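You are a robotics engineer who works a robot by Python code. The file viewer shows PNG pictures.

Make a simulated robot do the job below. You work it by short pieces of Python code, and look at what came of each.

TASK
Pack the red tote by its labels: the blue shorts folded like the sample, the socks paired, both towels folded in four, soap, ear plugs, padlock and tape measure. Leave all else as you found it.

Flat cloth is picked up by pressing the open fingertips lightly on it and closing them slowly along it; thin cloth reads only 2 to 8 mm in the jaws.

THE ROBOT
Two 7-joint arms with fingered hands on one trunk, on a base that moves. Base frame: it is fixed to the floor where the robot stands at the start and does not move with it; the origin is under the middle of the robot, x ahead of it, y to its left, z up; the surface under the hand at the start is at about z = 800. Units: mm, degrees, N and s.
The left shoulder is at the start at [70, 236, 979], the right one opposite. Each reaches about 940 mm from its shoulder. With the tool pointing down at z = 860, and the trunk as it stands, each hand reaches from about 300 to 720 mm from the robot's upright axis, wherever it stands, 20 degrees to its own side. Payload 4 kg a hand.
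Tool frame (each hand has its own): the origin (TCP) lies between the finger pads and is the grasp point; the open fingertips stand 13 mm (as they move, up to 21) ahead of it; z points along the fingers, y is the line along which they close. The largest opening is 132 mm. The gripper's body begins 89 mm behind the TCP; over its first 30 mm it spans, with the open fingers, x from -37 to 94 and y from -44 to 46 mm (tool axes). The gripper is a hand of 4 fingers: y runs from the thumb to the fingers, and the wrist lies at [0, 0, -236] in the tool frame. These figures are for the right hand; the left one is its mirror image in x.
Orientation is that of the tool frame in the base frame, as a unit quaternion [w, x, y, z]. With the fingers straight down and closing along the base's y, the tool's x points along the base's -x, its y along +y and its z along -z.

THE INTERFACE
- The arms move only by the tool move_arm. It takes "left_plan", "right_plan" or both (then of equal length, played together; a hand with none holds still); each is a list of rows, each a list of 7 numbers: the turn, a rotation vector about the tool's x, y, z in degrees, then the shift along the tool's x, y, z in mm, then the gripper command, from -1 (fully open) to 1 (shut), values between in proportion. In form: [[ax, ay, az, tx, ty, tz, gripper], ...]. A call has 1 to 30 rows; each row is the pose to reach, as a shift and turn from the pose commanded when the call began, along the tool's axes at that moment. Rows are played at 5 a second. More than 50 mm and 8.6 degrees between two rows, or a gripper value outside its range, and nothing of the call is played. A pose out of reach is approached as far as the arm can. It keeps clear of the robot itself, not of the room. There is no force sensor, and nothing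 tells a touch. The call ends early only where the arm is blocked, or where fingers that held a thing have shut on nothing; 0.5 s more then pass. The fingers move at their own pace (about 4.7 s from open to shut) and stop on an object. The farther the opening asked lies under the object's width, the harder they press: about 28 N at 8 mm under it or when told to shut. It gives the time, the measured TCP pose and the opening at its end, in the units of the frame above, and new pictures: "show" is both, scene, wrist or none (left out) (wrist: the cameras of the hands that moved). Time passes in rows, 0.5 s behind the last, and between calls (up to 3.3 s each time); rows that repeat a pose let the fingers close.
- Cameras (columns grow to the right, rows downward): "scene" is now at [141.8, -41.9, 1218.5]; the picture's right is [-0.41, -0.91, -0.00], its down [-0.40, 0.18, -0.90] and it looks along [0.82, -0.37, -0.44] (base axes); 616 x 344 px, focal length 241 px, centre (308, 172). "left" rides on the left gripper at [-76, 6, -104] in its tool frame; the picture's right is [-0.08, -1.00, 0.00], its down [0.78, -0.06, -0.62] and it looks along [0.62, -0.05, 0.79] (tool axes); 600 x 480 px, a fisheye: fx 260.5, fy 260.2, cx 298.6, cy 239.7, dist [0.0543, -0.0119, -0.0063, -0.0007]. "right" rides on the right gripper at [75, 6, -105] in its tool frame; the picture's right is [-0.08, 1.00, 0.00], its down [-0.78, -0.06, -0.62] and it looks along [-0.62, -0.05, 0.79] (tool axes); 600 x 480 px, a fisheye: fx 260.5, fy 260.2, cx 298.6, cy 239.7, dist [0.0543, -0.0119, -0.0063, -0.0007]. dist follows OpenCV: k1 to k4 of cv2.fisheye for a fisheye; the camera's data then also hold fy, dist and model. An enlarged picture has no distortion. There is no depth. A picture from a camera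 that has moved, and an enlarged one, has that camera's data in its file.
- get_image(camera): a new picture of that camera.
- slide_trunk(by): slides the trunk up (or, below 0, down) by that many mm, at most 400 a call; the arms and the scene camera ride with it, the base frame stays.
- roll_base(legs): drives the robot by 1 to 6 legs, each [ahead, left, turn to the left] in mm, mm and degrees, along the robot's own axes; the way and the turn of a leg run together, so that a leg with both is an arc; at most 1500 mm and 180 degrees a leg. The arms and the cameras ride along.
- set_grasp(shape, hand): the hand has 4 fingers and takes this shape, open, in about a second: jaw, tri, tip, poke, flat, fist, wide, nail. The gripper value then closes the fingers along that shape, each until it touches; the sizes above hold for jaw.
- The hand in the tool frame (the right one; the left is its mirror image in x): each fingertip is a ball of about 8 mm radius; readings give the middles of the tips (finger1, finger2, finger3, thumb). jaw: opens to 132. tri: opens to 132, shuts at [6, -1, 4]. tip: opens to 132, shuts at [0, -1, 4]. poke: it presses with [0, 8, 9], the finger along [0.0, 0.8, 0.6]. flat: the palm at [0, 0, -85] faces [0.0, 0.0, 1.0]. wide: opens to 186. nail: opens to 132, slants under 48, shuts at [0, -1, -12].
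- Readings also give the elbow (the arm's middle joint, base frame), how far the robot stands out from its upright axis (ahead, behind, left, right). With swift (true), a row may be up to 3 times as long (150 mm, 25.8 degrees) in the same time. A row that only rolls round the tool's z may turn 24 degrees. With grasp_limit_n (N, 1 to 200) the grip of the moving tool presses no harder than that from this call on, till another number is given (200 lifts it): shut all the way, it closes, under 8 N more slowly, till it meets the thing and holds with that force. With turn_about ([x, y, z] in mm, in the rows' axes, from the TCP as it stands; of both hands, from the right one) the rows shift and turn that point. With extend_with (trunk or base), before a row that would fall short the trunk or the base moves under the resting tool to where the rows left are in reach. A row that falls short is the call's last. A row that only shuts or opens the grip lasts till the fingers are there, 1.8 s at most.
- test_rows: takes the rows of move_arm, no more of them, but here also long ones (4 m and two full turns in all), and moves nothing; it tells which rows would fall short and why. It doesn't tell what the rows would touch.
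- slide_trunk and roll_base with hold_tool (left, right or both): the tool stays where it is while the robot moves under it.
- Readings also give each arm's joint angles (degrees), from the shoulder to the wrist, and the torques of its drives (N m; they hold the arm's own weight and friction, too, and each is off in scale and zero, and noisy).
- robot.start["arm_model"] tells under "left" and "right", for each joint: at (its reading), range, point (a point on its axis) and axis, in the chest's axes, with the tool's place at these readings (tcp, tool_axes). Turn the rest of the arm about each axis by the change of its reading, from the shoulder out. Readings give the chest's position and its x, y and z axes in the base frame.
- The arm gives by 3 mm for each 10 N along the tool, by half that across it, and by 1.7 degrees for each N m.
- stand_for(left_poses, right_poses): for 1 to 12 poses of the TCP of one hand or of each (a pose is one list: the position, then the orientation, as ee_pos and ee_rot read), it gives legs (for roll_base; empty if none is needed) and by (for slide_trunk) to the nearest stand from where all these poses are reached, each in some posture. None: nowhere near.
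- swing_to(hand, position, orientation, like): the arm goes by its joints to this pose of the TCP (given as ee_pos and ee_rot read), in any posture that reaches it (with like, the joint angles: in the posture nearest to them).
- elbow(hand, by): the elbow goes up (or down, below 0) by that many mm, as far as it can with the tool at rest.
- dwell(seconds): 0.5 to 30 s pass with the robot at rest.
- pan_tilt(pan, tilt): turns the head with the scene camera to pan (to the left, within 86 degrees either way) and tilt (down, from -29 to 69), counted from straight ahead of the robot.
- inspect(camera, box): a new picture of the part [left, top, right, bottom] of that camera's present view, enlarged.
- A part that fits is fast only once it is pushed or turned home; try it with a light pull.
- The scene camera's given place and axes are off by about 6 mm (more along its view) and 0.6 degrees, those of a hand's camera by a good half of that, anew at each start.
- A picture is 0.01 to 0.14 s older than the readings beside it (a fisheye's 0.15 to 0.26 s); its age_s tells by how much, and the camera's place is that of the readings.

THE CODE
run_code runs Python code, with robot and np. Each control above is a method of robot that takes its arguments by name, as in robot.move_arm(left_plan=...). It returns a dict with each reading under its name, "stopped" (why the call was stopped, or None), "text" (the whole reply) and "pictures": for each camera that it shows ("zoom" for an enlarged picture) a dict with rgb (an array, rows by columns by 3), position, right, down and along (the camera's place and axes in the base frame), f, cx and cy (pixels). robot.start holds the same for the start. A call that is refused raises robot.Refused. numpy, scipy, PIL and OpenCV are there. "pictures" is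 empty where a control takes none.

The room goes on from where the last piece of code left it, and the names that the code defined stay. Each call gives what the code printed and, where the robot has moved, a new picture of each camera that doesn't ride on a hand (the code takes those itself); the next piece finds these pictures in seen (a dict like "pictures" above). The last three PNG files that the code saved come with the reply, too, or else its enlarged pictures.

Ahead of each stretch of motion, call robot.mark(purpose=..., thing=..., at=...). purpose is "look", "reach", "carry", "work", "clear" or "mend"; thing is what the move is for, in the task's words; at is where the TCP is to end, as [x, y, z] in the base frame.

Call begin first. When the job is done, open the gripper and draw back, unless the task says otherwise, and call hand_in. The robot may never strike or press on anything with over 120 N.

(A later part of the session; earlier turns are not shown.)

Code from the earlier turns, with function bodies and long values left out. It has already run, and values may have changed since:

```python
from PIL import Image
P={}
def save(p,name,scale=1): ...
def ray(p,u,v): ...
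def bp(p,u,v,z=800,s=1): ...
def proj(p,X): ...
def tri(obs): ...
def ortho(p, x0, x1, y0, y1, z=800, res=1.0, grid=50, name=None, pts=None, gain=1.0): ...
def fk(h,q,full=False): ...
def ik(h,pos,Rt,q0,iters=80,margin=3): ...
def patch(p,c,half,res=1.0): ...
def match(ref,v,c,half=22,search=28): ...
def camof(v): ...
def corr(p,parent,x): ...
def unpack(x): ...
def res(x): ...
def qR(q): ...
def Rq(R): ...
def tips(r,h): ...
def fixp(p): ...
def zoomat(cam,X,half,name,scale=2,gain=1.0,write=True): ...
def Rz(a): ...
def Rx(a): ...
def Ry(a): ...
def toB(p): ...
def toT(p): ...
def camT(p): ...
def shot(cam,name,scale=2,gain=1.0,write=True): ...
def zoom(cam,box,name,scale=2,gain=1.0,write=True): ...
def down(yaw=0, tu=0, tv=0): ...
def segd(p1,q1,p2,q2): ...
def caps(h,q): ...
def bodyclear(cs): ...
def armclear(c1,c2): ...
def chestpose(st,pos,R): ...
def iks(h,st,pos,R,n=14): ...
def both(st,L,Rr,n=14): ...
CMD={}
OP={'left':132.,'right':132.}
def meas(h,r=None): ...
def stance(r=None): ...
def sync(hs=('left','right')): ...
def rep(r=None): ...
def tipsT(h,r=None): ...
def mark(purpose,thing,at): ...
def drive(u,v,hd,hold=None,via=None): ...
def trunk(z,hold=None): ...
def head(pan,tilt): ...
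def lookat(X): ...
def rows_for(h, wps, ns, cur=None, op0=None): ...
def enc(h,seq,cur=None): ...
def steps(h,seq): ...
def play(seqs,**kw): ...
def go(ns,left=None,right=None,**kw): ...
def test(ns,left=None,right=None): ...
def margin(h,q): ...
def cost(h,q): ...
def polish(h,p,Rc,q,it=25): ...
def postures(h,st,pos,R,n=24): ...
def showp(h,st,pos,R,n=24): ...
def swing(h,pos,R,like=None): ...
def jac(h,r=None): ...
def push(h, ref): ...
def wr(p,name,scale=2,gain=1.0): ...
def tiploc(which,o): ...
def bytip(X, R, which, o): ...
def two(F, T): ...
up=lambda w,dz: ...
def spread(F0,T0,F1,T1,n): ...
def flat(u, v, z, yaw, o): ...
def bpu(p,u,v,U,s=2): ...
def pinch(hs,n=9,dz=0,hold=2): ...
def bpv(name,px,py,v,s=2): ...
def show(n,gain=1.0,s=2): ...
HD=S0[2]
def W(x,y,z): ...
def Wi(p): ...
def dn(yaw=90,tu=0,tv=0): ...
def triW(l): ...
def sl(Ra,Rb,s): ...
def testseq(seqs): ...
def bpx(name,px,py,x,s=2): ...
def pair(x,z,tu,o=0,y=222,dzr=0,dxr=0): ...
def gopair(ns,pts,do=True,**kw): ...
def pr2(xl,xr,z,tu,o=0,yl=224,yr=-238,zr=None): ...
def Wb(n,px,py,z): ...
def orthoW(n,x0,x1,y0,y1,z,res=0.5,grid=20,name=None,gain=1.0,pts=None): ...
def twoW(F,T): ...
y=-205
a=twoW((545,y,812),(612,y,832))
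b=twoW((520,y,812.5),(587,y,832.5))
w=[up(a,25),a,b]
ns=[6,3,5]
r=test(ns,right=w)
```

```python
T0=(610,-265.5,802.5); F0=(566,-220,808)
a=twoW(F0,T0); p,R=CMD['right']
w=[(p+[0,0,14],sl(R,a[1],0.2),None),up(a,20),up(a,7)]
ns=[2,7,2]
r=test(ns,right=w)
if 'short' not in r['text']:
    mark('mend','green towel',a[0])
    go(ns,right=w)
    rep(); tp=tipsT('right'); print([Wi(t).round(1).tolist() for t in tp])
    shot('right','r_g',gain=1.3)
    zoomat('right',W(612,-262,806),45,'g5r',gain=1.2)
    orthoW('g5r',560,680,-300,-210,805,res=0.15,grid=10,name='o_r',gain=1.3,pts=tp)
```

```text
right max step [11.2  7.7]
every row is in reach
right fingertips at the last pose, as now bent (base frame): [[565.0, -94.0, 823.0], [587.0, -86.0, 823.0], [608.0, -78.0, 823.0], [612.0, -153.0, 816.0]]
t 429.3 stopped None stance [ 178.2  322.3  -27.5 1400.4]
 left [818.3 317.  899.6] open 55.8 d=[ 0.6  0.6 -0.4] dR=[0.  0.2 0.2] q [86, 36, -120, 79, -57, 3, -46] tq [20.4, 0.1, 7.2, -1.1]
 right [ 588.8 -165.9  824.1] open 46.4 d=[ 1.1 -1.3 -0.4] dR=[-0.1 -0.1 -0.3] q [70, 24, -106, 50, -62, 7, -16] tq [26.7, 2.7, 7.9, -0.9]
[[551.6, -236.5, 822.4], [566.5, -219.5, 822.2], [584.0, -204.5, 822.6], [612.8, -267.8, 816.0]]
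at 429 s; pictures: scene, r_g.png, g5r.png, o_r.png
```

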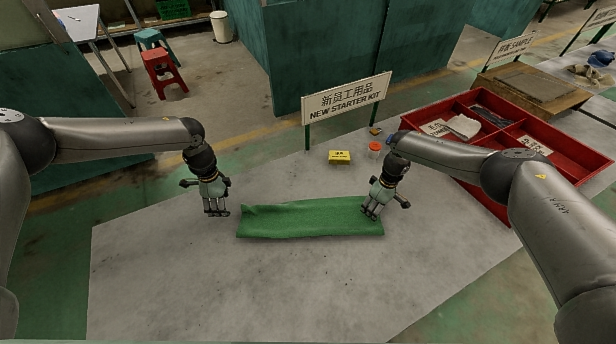

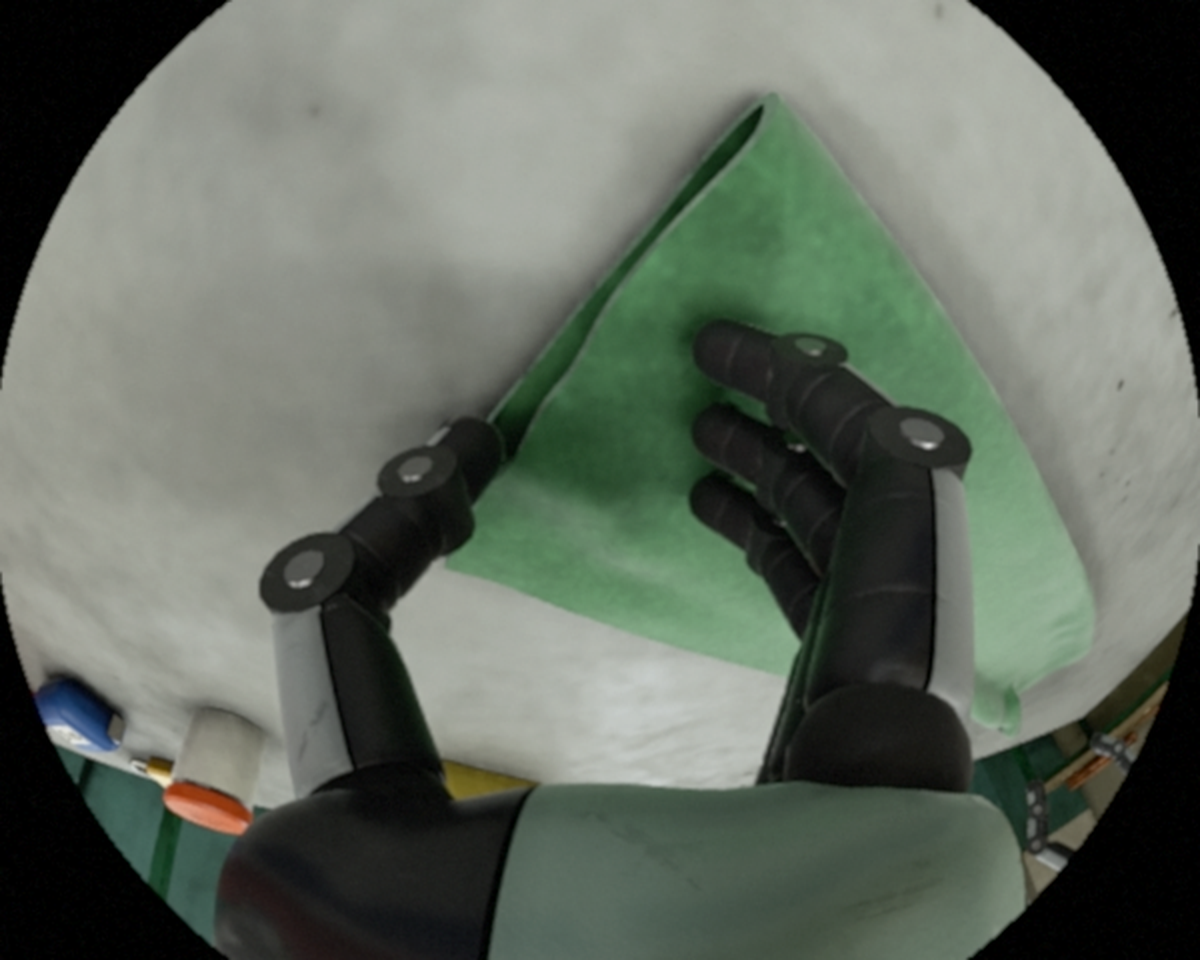

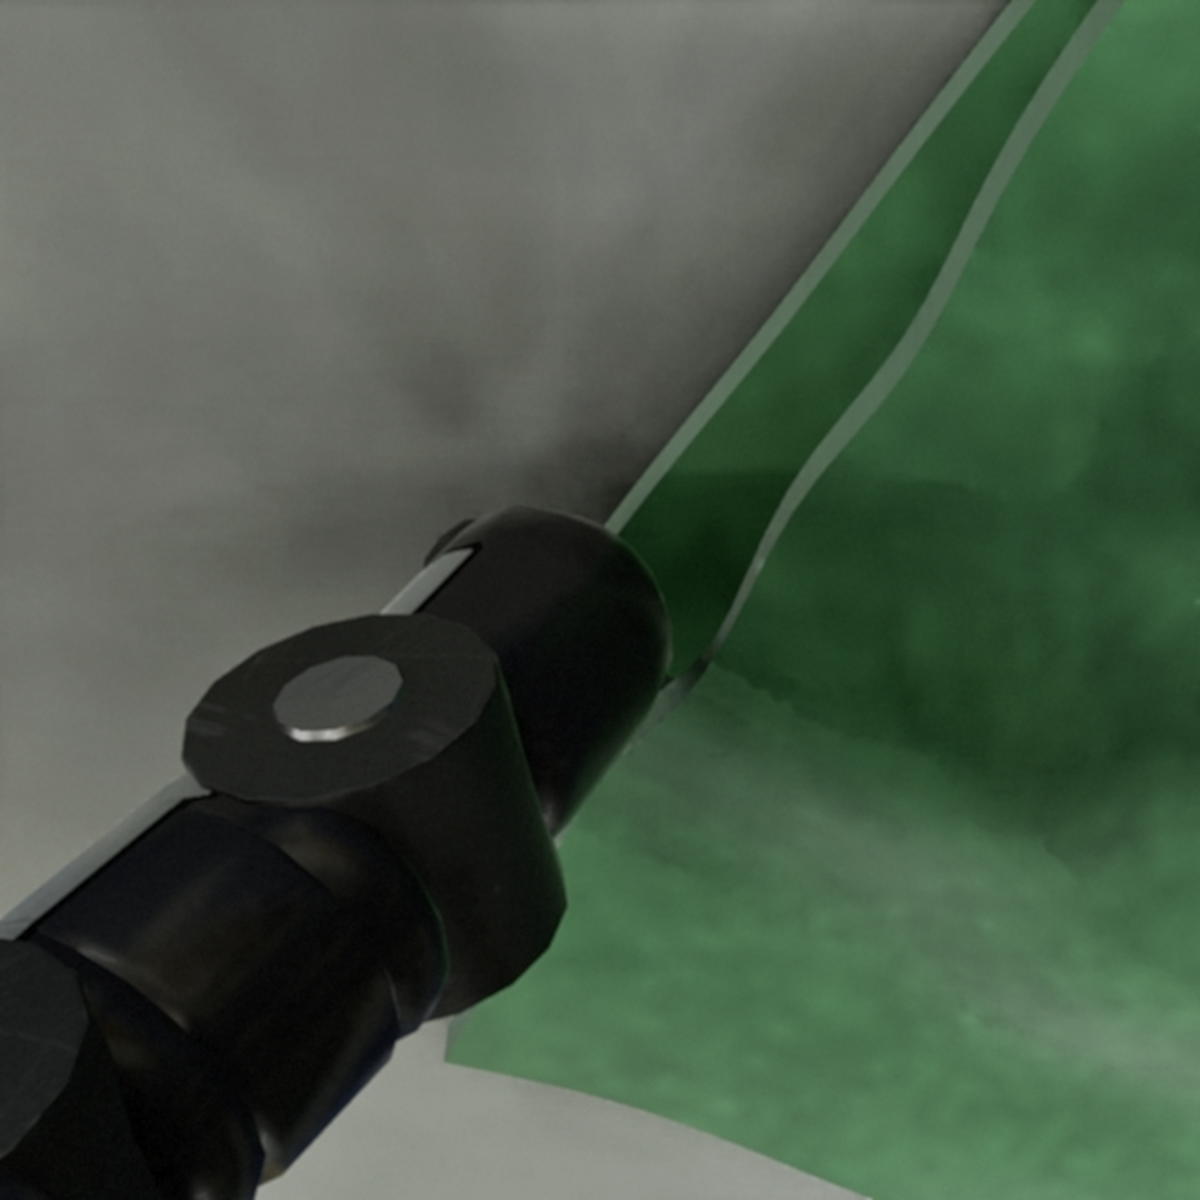

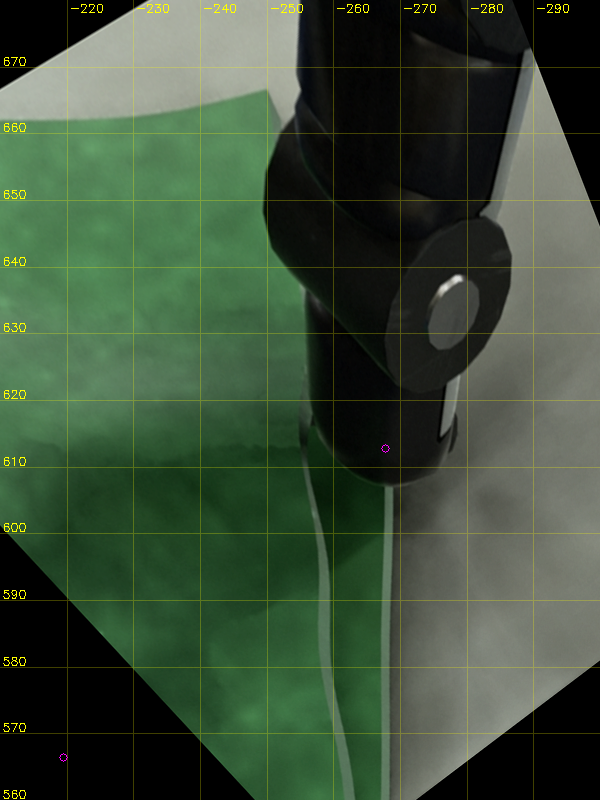

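```python
T0=W(605,-263,802.5); F0=W(563,-218,808); F1=W(515,-218,808)
a=two(F0,T0)
seq=rows_for('right',[a],[3])+spread(F0,T0,F1,T0,12)
if testseq({'right':seq}):
    play({'right':seq})
    rep(); tp=tipsT('right'); print([Wi(t).round(1).tolist() for t in tp])
    shot('right','r_g',gain=1.3)
    zoomat('scene',W(550,0,810),330,'g5',gain=1.6,write=False)
    orthoW('g5',450,700,-300,280,807,res=0.45,grid=25,name='o_g',gain=1.5)
    orthoW('r_g',450,700,-300,-100,807,res=0.45,grid=25,name='o_r',gain=1.3)
```

```text
['every row is in reach', 'right fingertips at the last pose, as now bent (base frame): [[537.0, -97.0, 814.0], [554.0, -81.0, 814.0], [571.0, -66.0, 814.0], [596.0, -131.0, 811.0]]']
t 432.8 stopped None stance [ 178.2  322.3  -27.5 1400.4]
 left [818.2 317.  899.7] open 55.8 d=[ 0.5  0.6 -0.3] dR=[0.  0.2 0.2] q [86, 36, -120, 79, -57, 3, -46] tq [20.6, 0.0, 7.0, -1.2]
 right [ 563.8 -150.1  817.6] open 83.4 d=[-0.1 -0.6  0.1] dR=[ 0.2  0.2 -0.3] q [72, 27, -112, 62, -58, 3, -26] tq [25.4, 1.5, 8.0, -0.9]
[[505.1, -238.9, 817.0], [515.0, -218.6, 816.3], [524.8, -197.0, 815.1], [605.1, -264.1, 808.8]]
at 433 s; pictures: scene, r_g.png, o_g.png, o_r.png
```

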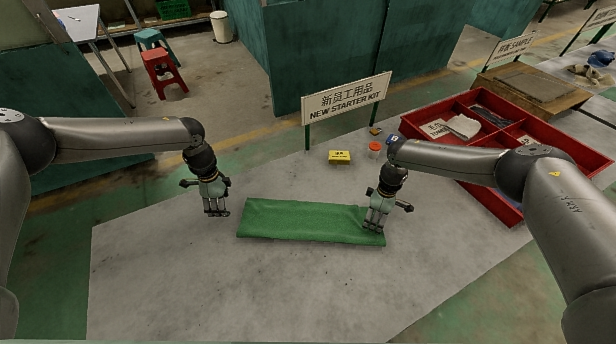

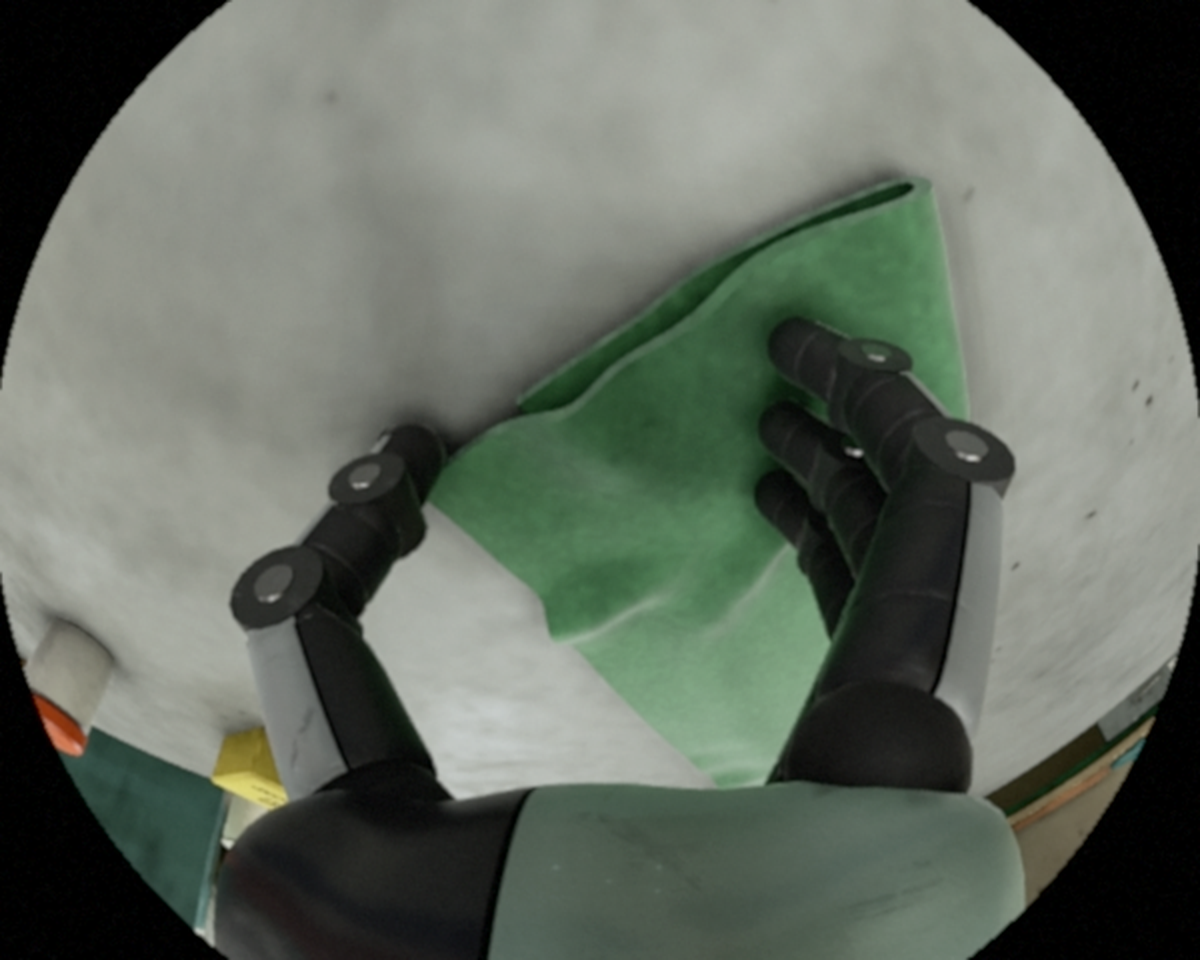

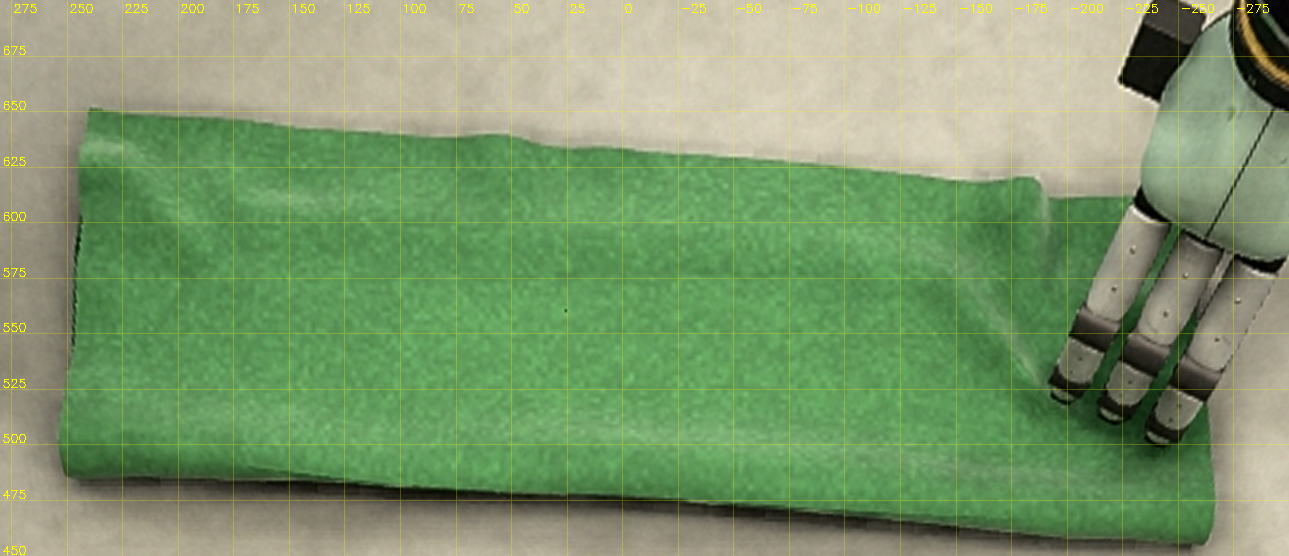

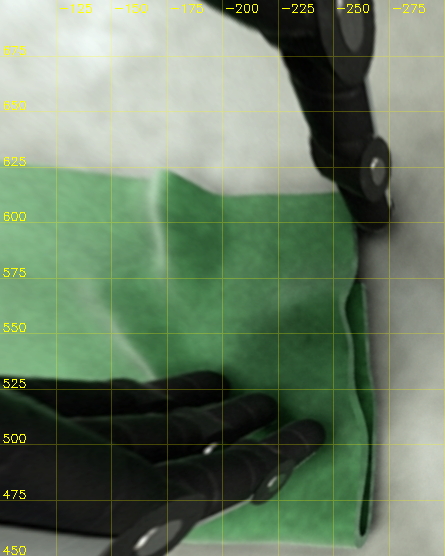

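```python
aL=twoW((593,219,812),(644,215,808)); aR=twoW((559,-224,809),(610,-228,805))
print(aL[2],aR[2])
p,R=CMD['right']
wR=[(p+[0,0,14],sl(R,aR[1],0.15),70),up(aR,22)]
wL=[((CMD['left'][0]*0.7+up(aL,22)[0]*0.3),sl(CMD['left'][1],aL[1],0.3),50),up(aL,22)]
ns=[3,7]
r=test(ns,left=wL,right=wR)
if 'short' not in r['text']:
    mark('mend','green towel',aR[0])
    go(ns,left=wL,right=wR)
    rep()
    shot('right','r_g',gain=1.3); shot('left','l_g',gain=1.3)
    a=orthoW('l_g',450,700,130,300,806,res=0.3,grid=20,gain=1.3,pts=tipsT('left'))
    b=orthoW('r_g',450,700,-300,-130,806,res=0.3,grid=20,gain=1.3,pts=tipsT('right'))
    Image.fromarray(np.hstack([a,b])).save('o_lr.png')
```

```text
34.07377497317705 34.07377497317715
left max step [10.4  0.8]
right max step [6.7 3.7]
every row is in reach
left fingertips at the last pose, as now bent (base frame): [[786.0, 331.0, 843.0], [776.0, 310.0, 843.0], [765.0, 290.0, 843.0], [840.0, 277.0, 836.0]]
right fingertips at the last pose, as now bent (base frame): [[548.0, -99.0, 842.0], [558.0, -79.0, 842.0], [568.0, -58.0, 841.0], [647.0, -125.0, 831.0]]
t 435.9 stopped None stance [ 178.2  322.3  -27.5 1400.4]
 left [828.2 229.5 843. ] open 35.4 d=[ 1.   0.4 -1.2] dR=[0.1 0.  0.1] q [76, 10, -126, 38, -60, 23, -57] tq [23.8, 0.3, 4.1, -2.8]
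 right [ 592.7 -149.2  841.1] open 33.8 d=[ 0.3 -1.1 -0.1] dR=[ 0.1  0.1 -0.1] q [77, 20, -118, 54, -61, 12, -47] tq [28.0, 1.8, 7.7, -1.7]
at 436 s; pictures: scene, r_g.png, l_g.png, o_lr.png
```

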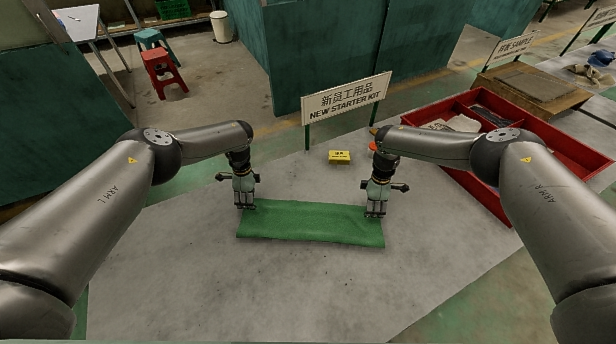

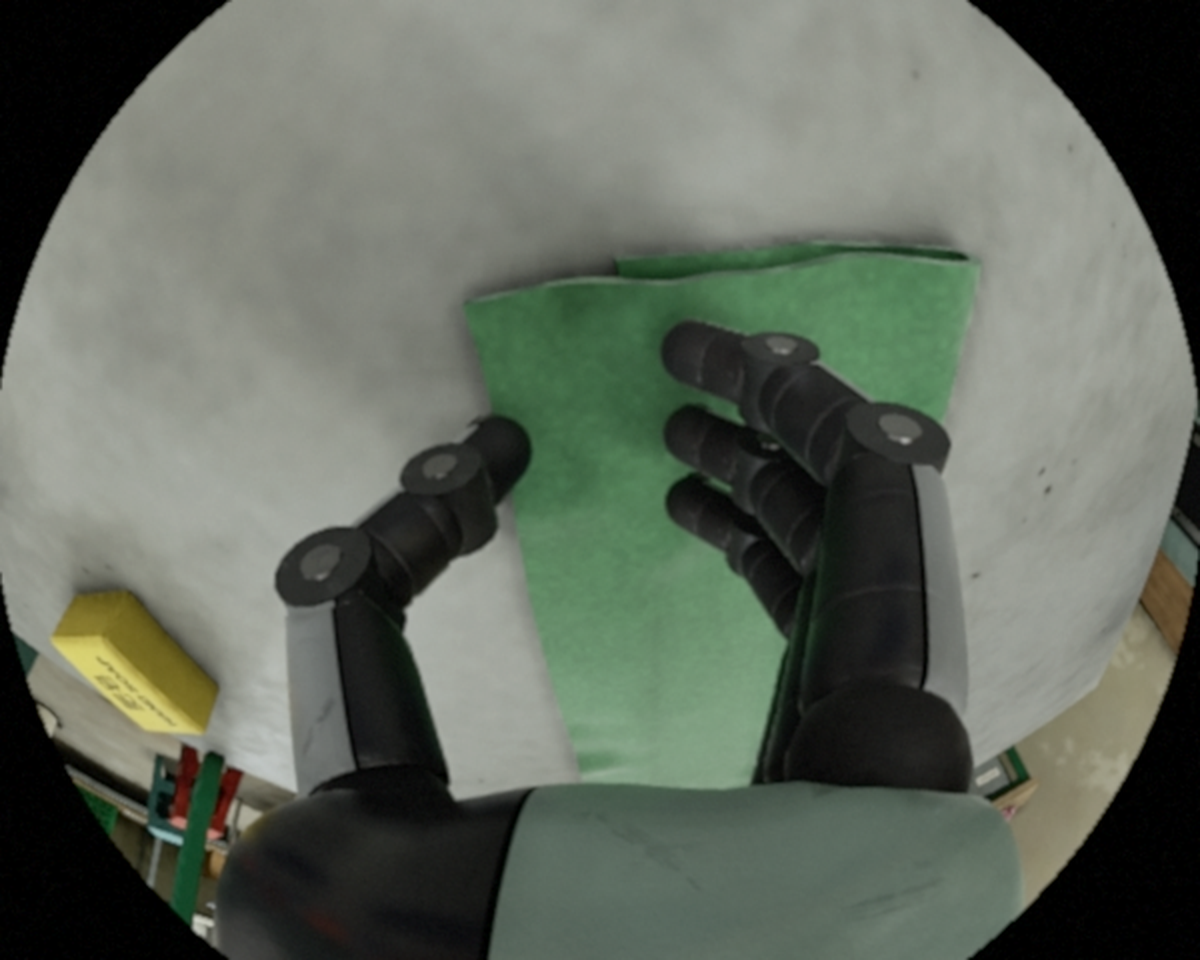

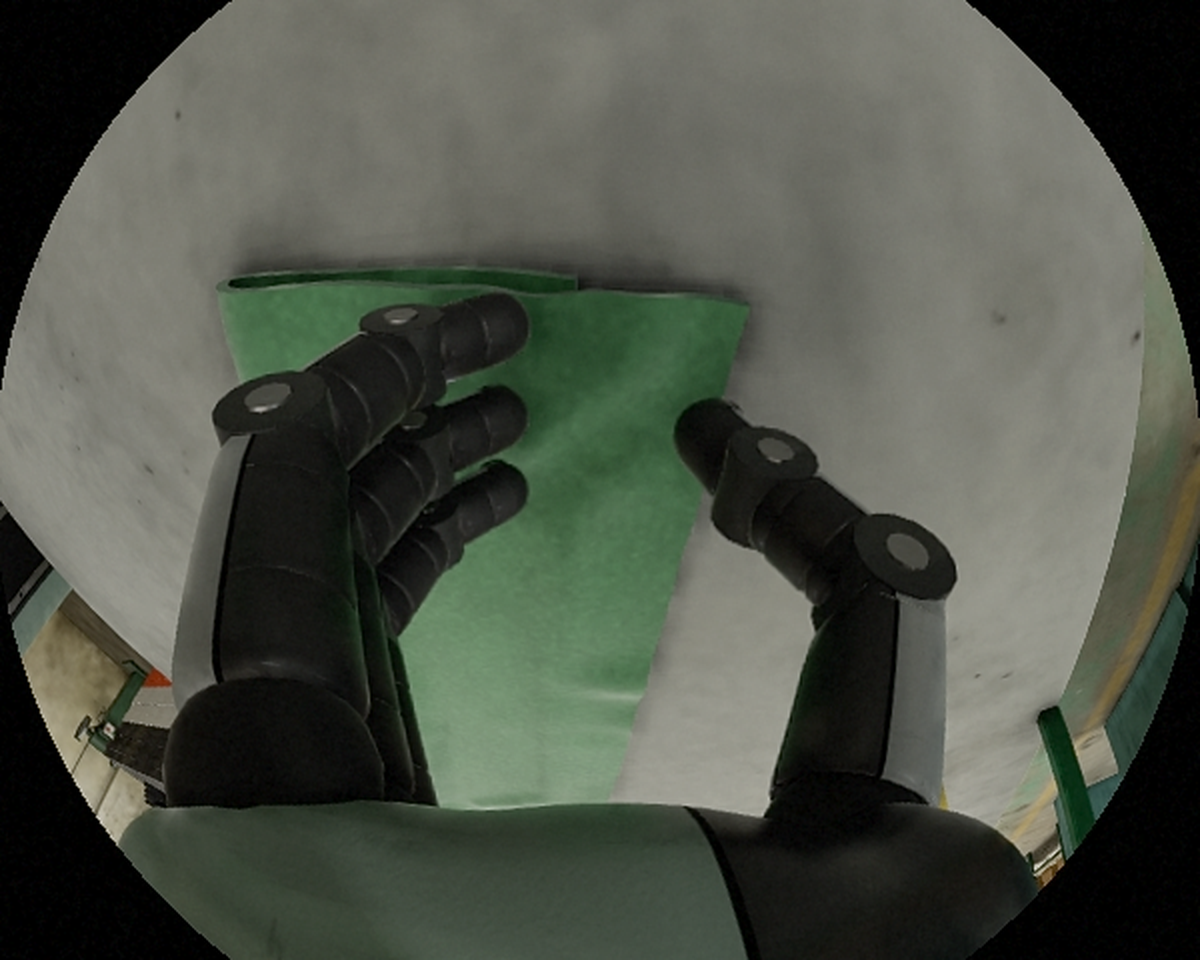

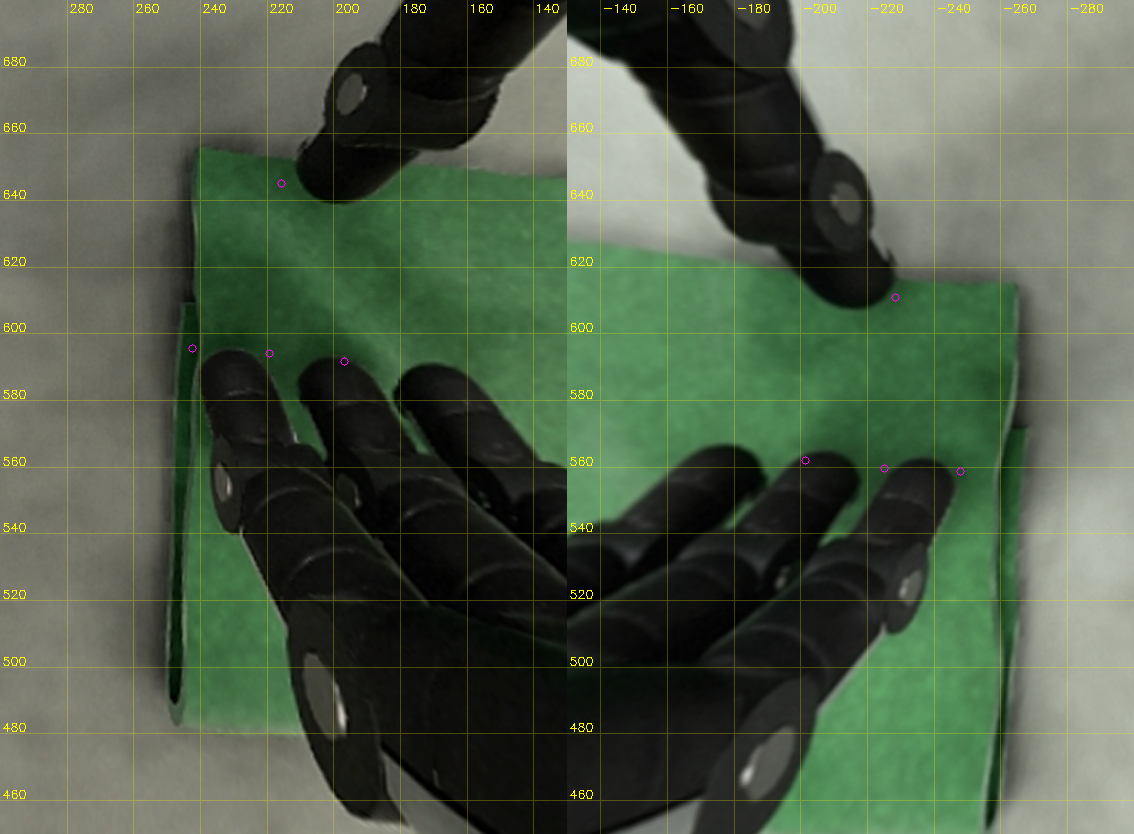

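```python
FL,TL=W(597,217,806),W(647,213,802); FR,TR=W(561,-234,803),W(611,-238,799)
aL=two(FL,TL); aR=two(FR,TR)
go([3,2],left=[up(aL,7),aL],right=[up(aR,7),aR])
rep()
for h in ('left','right'): print([Wi(t).round(1).tolist() for t in tipsT(h)])
```

```text
t 437.4 stopped None stance [ 178.2  322.3  -27.5 1400.4]
 left [832.8 224.8 820.3] open 34.2 d=[ 3.5 -1.   4.1] dR=[-0.1 -0.3  0.2] q [71, 2, -134, 23, -56, 33, -58] tq [17.2, 0.5, 1.9, -2.4]
 right [ 591.  -159.3  817. ] open 34.2 d=[ 1.9 -1.6  3.8] dR=[-0.3 -0.5 -0. ] q [74, 17, -120, 46, -58, 15, -50] tq [21.9, 1.6, 5.4, -1.3]
[[602.0, 240.4, 817.7], [600.5, 217.3, 818.2], [598.0, 194.7, 818.5], [649.0, 214.4, 814.6]]
[[562.0, -257.6, 814.0], [562.9, -234.9, 814.8], [565.2, -211.1, 814.1], [612.6, -238.5, 811.0]]
at 437 s; pictures: scene
```

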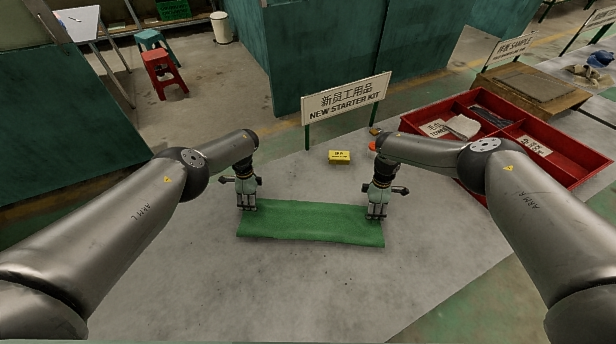

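```python
seqs={}
for h in ('left','right'):
    p,R=CMD[h]; o0=OP[h]; yy=R[:,1].copy(); yy[2]=0; yy/=np.linalg.norm(yy); s=[]
    for i in range(1,10):
        o=o0*(1-i/9); sh=(o0-max(o,8))/2
        s.append((p+yy*sh+[0,0,0.8],R,o))
    seqs[h]=s+[s[-1]]*2
play(seqs,grasp_limit_n=15)
rep()
for h in ('left','right'): print([Wi(t).round(1).tolist() for t in tipsT(h)])
shot('right','r_g',gain=1.3); shot('left','l_g',gain=1.3)
zoomat('scene',W(550,0,810),330,'g5',gain=1.6)
```

```text
t 440.4 stopped None stance [ 178.2  322.3  -27.5 1400.1]
 left [820.8 232.1 819.7] open 6.8 d=[ 2.1 -0.3  2.7] dR=[0.  0.  0.3] q [73, 8, -127, 34, -58, 24, -57] tq [18.6, -0.2, 2.4, -2.6]
 right [ 580.3 -152.1  816.6] open 2.4 d=[ 1.7 -1.1  2.6] dR=[-0.  -0.2 -0.1] q [74, 20, -119, 52, -58, 12, -48] tq [22.8, 2.0, 5.5, -1.1]
[[607.0, 240.3, 817.4], [598.1, 217.7, 816.4], [603.4, 193.8, 816.5], [617.8, 216.0, 817.8]]
[[570.6, -257.9, 813.8], [566.1, -233.9, 813.1], [572.7, -212.2, 814.3], [580.0, -235.9, 816.1]]
at 440 s; pictures: scene, r_g.png, l_g.png, g5.png
```

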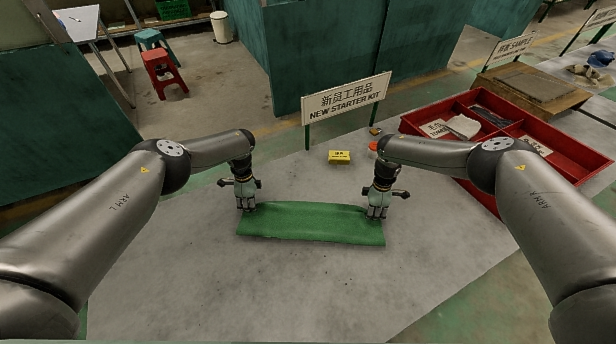

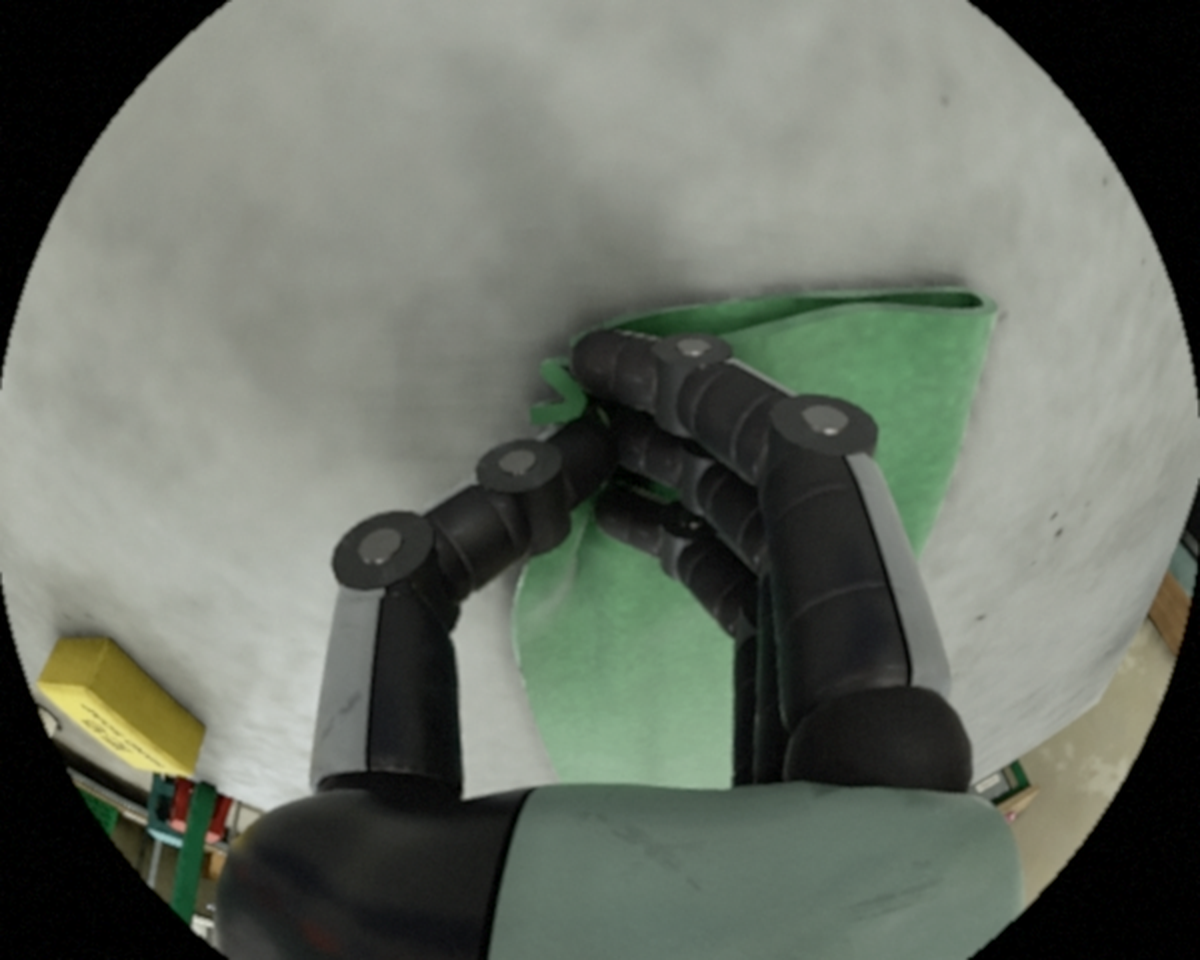

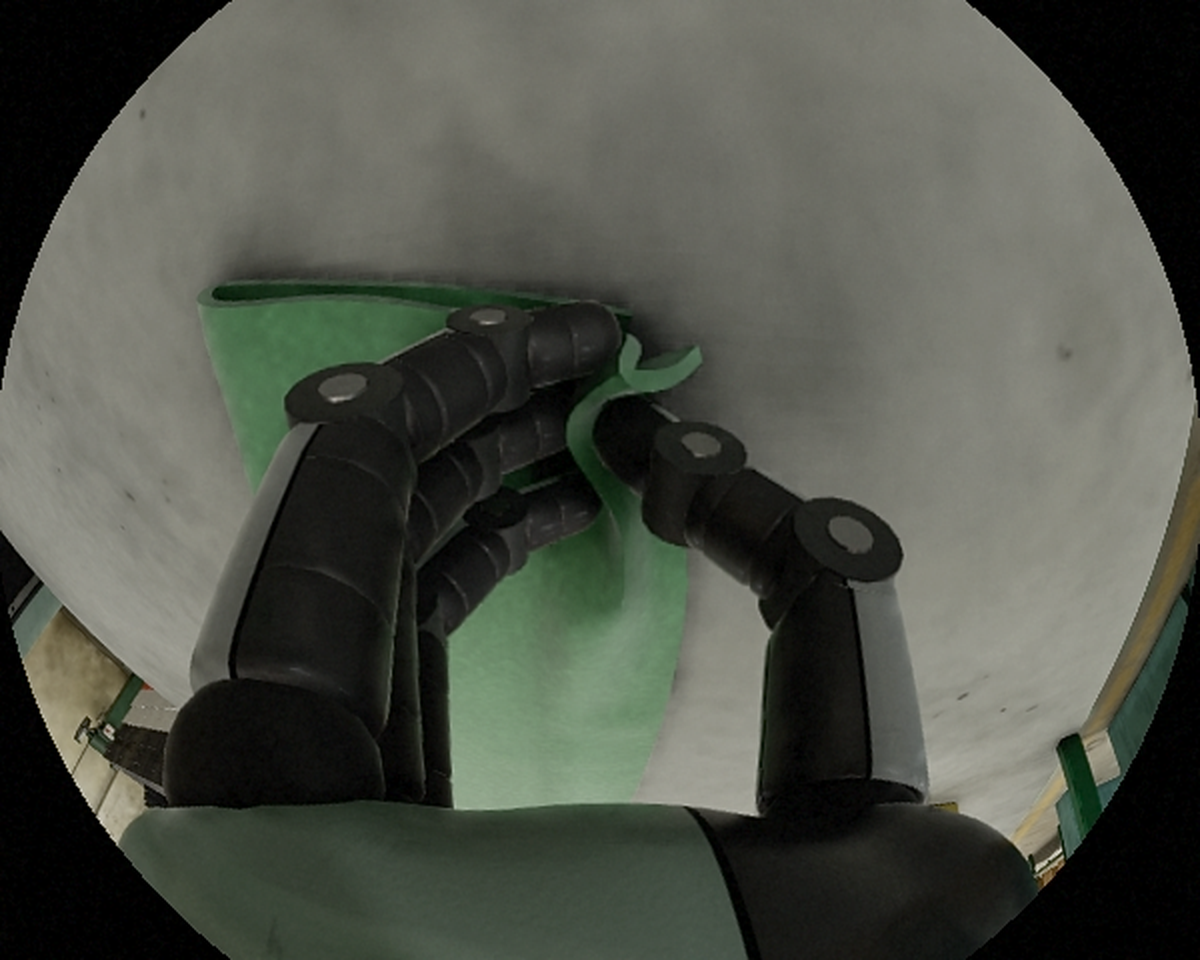

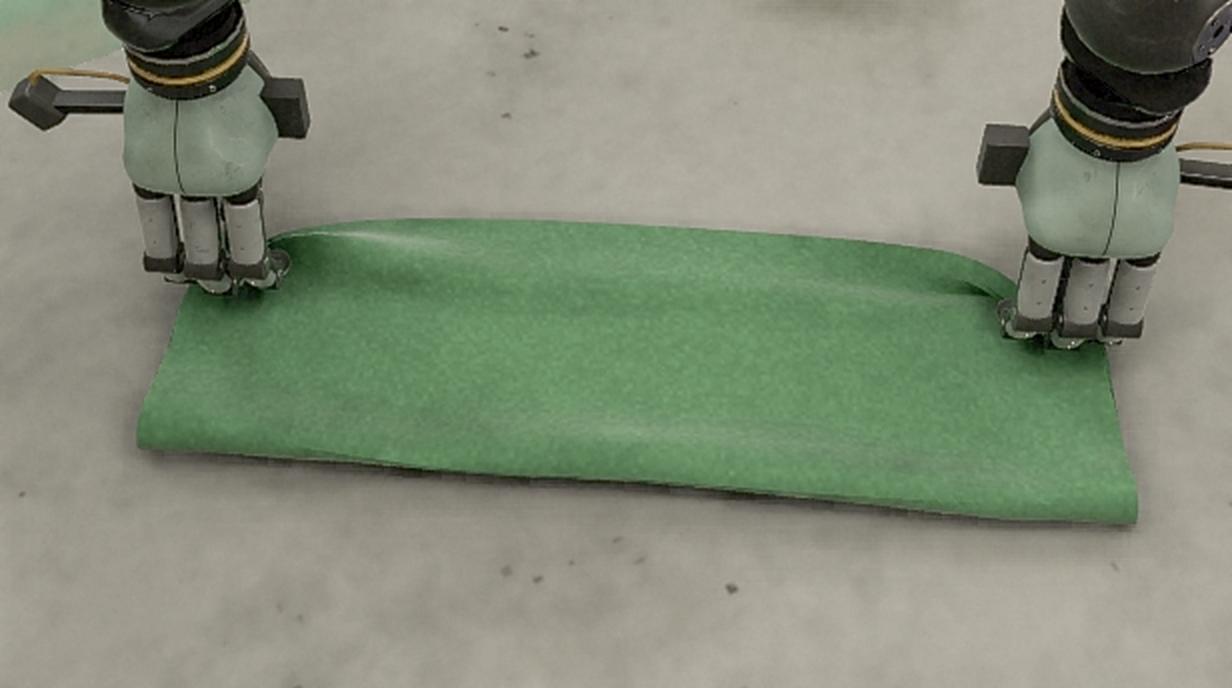

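```python
pL0,RL0=CMD['left']; pR0,RR0=CMD['right']
nrm=Rz(HD-4.5)@np.array([1.,0,0])
go([4],left=[(pL0-nrm*6+[0,0,26],None,0)],right=[(pR0-nrm*6+[0,0,26],None,0)])
rep()
shot('right','r_g',gain=1.3); shot('left','l_g',gain=1.3)
zoomat('scene',W(550,0,810),330,'g5',gain=1.6)
```

```text
t 441.7 stopped None stance [ 178.2  322.3  -27.5 1400.1]
 left [814.  236.5 842.9] open 4.4 d=[ 0.4  0.9 -0.1] dR=[0.1 0.1 0.2] q [77, 13, -123, 46, -60, 18, -55] tq [23.2, -0.3, 4.8, -2.7]
 right [ 573.6 -149.   839.5] open 0.0 d=[ 0.2 -1.1 -0.5] dR=[-0.  0. -0.] q [77, 23, -117, 60, -60, 9, -45] tq [27.5, 1.4, 7.9, -1.5]
at 442 s; pictures: scene, r_g.png, l_g.png, g5.png
```

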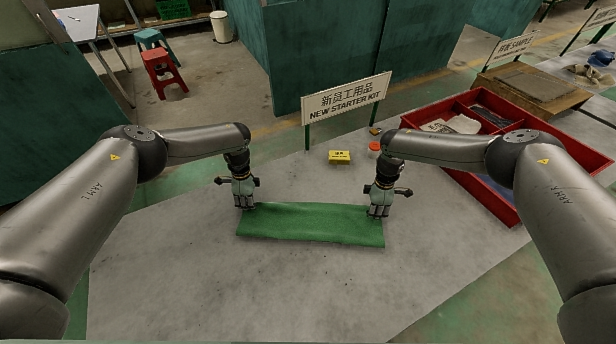

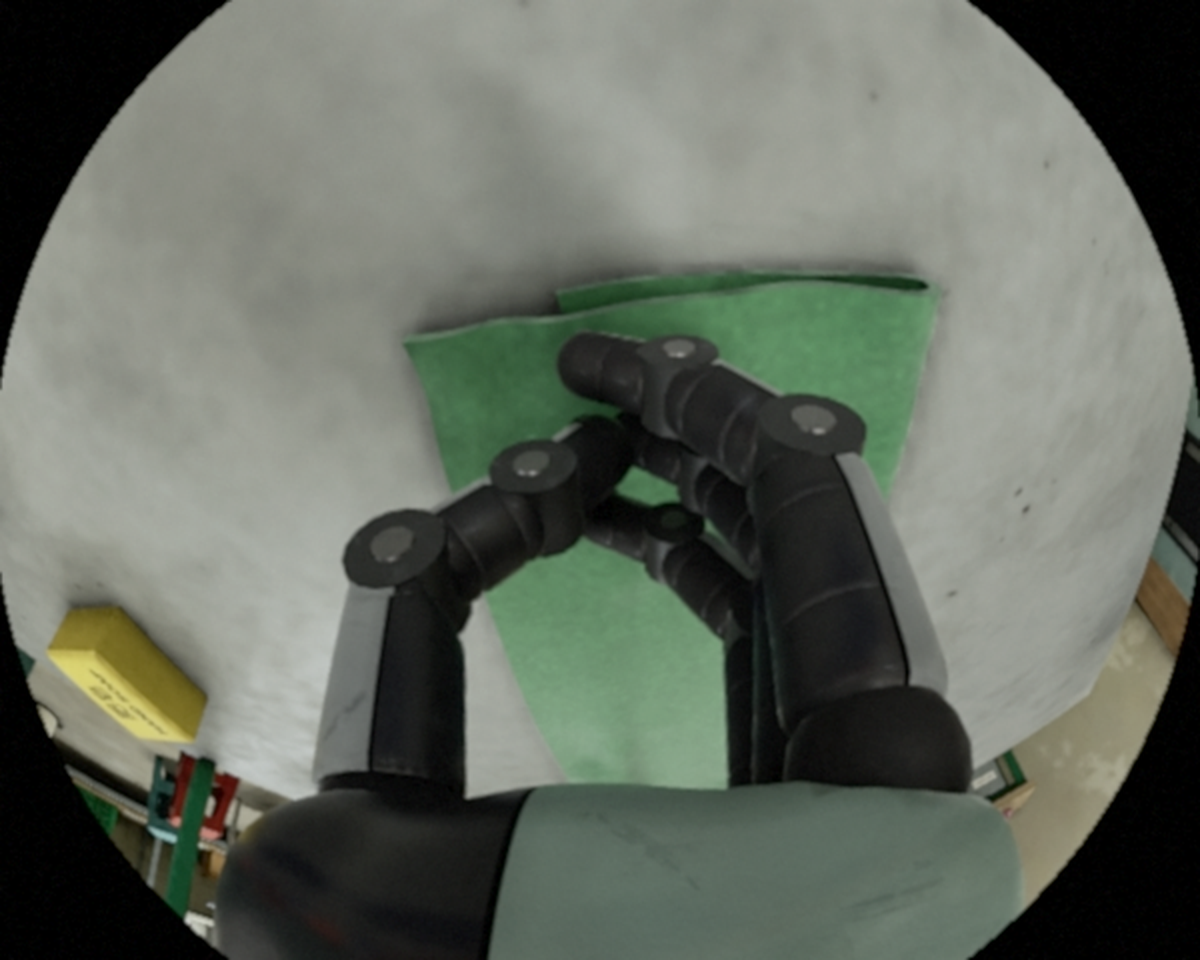

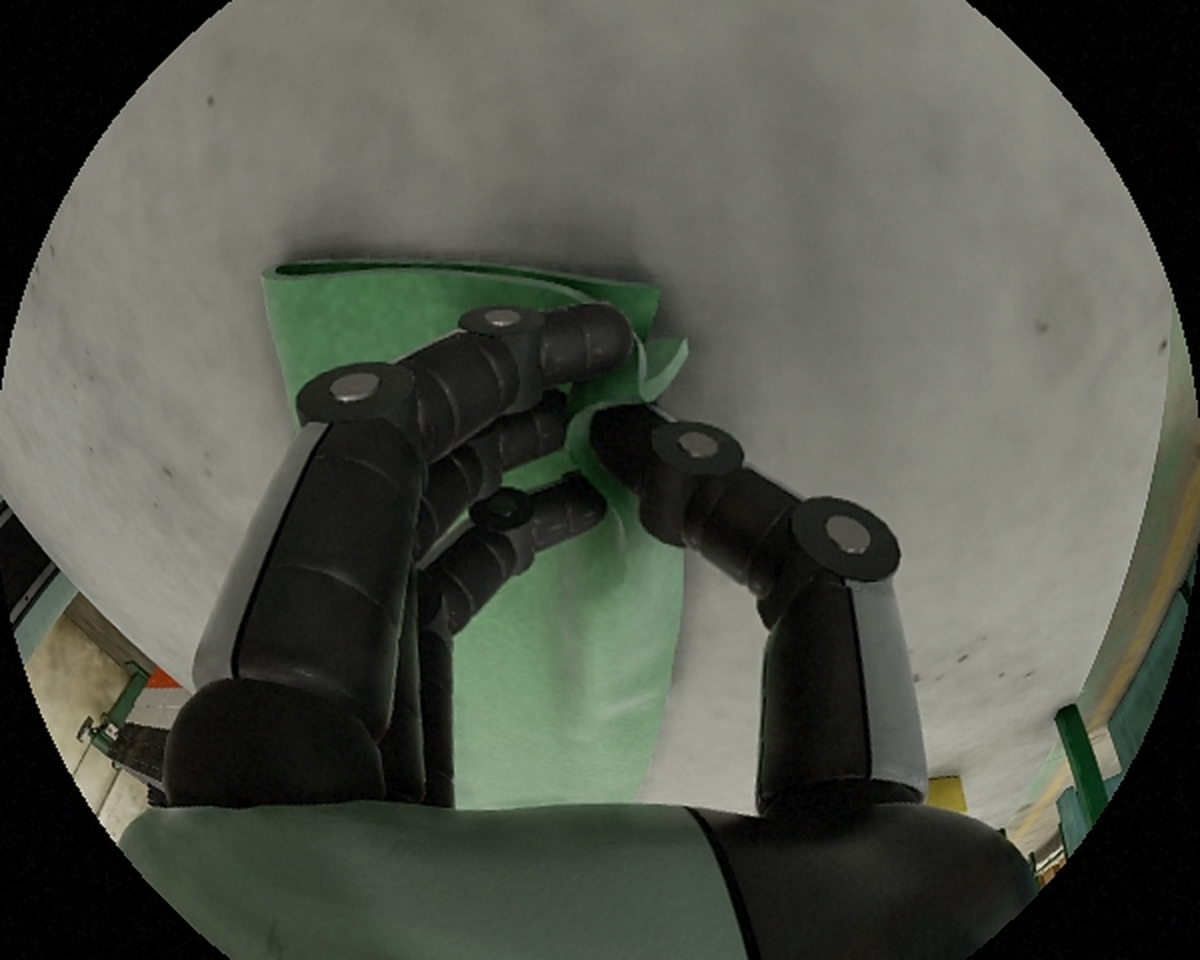

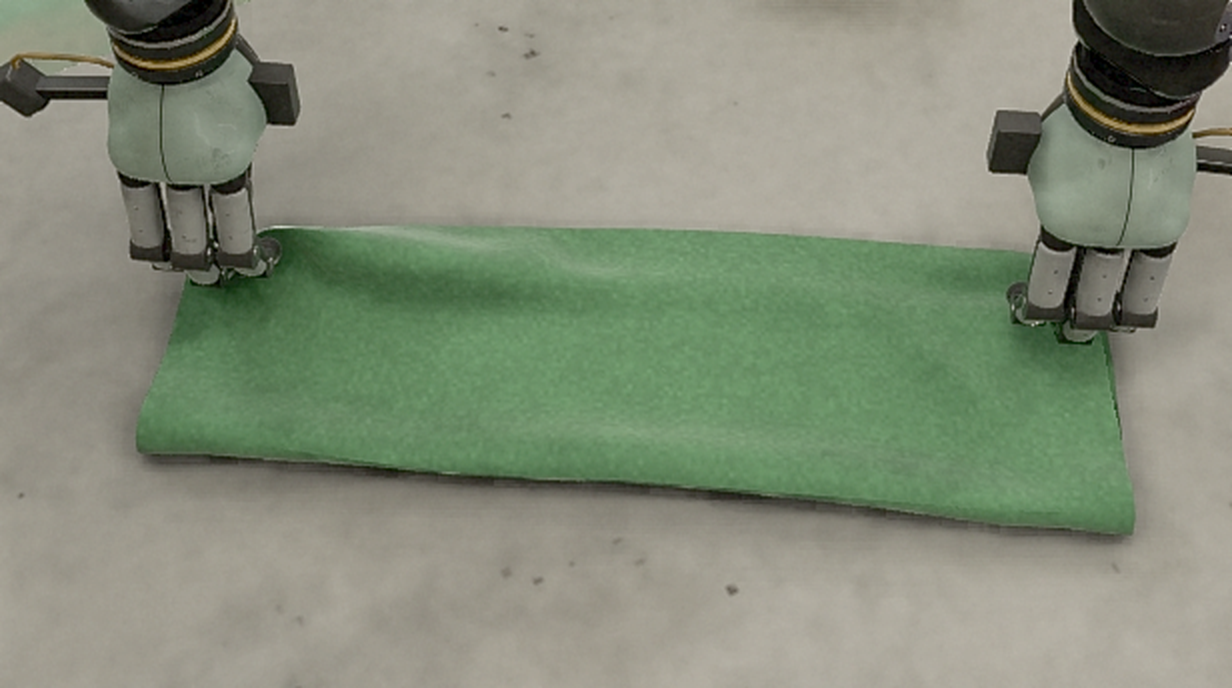

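```python
print('top',Wb('r_g',404,342,806),Wb('r_g',450,480,806),'bottom',Wb('r_g',557,294,805),'fold',Wb('r_g',938,289,810))
print('left bottom',Wb('l_g',660,289,805),'fold',Wb('l_g',263,276,810))
```

```text
top [617.0, -267.0] [620.0, -217.0] bottom [572.0, -270.0] fold [452.0, -256.0]
left bottom [616.0, 243.0] fold [494.0, 250.0]
at 442 s; pictures: none, as the robot has not moved
```

```python
FR,TR=W(549,-235.5,804.5),W(608,-240,798.5)
aR=two(FR,TR); print(aR[2])
go([7,3],right=[up(aR,10),aR])
rep(); print([Wi(t).round(1).tolist() for t in tipsT('right')])
TE=FR+(TR-FR)*26/59; TE[2]=801
s=spread(FR,TR,FR-[0,0,0.5],TE,9)
s+=[(s[-1][0],s[-1][1],4),(s[-1][0],s[-1][1],0),(s[-1][0],s[-1][1],0)]
play({'right':s},grasp_limit_n=15)
rep(); print([Wi(t).round(1).tolist() for t in tipsT('right')])
shot('right','r_g',gain=1.3)
zoomat('right',CMD['right'][0],60,'g5r',gain=1.4)
```

```text
42.241147364431
t 444.2 stopped None stance [ 178.2  322.3  -27.5 1400.3]
 left [813.7 237.2 843. ] open 4.0 d=[ 0.1  1.6 -0. ] dR=[0.1 0.1 0.2] q [77, 13, -123, 46, -60, 18, -55] tq [22.9, -0.4, 4.6, -2.4]
 right [ 582.6 -157.4  817.4] open 40.8 d=[ 0.9 -1.6  3.7] dR=[-0.3 -0.1 -0.2] q [74, 18, -119, 48, -59, 14, -50] tq [23.0, 2.2, 5.6, -1.3]
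[[549.1, -259.2, 817.0], [551.2, -236.4, 817.0], [554.0, -213.6, 816.4], [606.2, -240.6, 811.2]]
t 447.4 stopped None stance [ 178.2  322.3  -27.5 1400.2]
 left [814.2 236.6 842.8] open 4.0 d=[ 0.6  1.1 -0.2] dR=[0.2 0.1 0.2] q [77, 13, -123, 46, -60, 18, -55] tq [22.8, -0.0, 4.9, -2.3]
 right [ 569.4 -148.1  816.7] open 9.6 d=[ 1.6 -1.   2. ] dR=[-0.  -0.1 -0.2] q [73, 18, -120, 47, -62, 17, -50] tq [23.1, 1.0, 5.1, -1.1]
[[551.2, -258.8, 814.6], [548.5, -235.1, 814.6], [556.0, -213.0, 814.3], [571.4, -236.4, 814.9]]
at 447 s; pictures: scene, r_g.png, g5r.png
```

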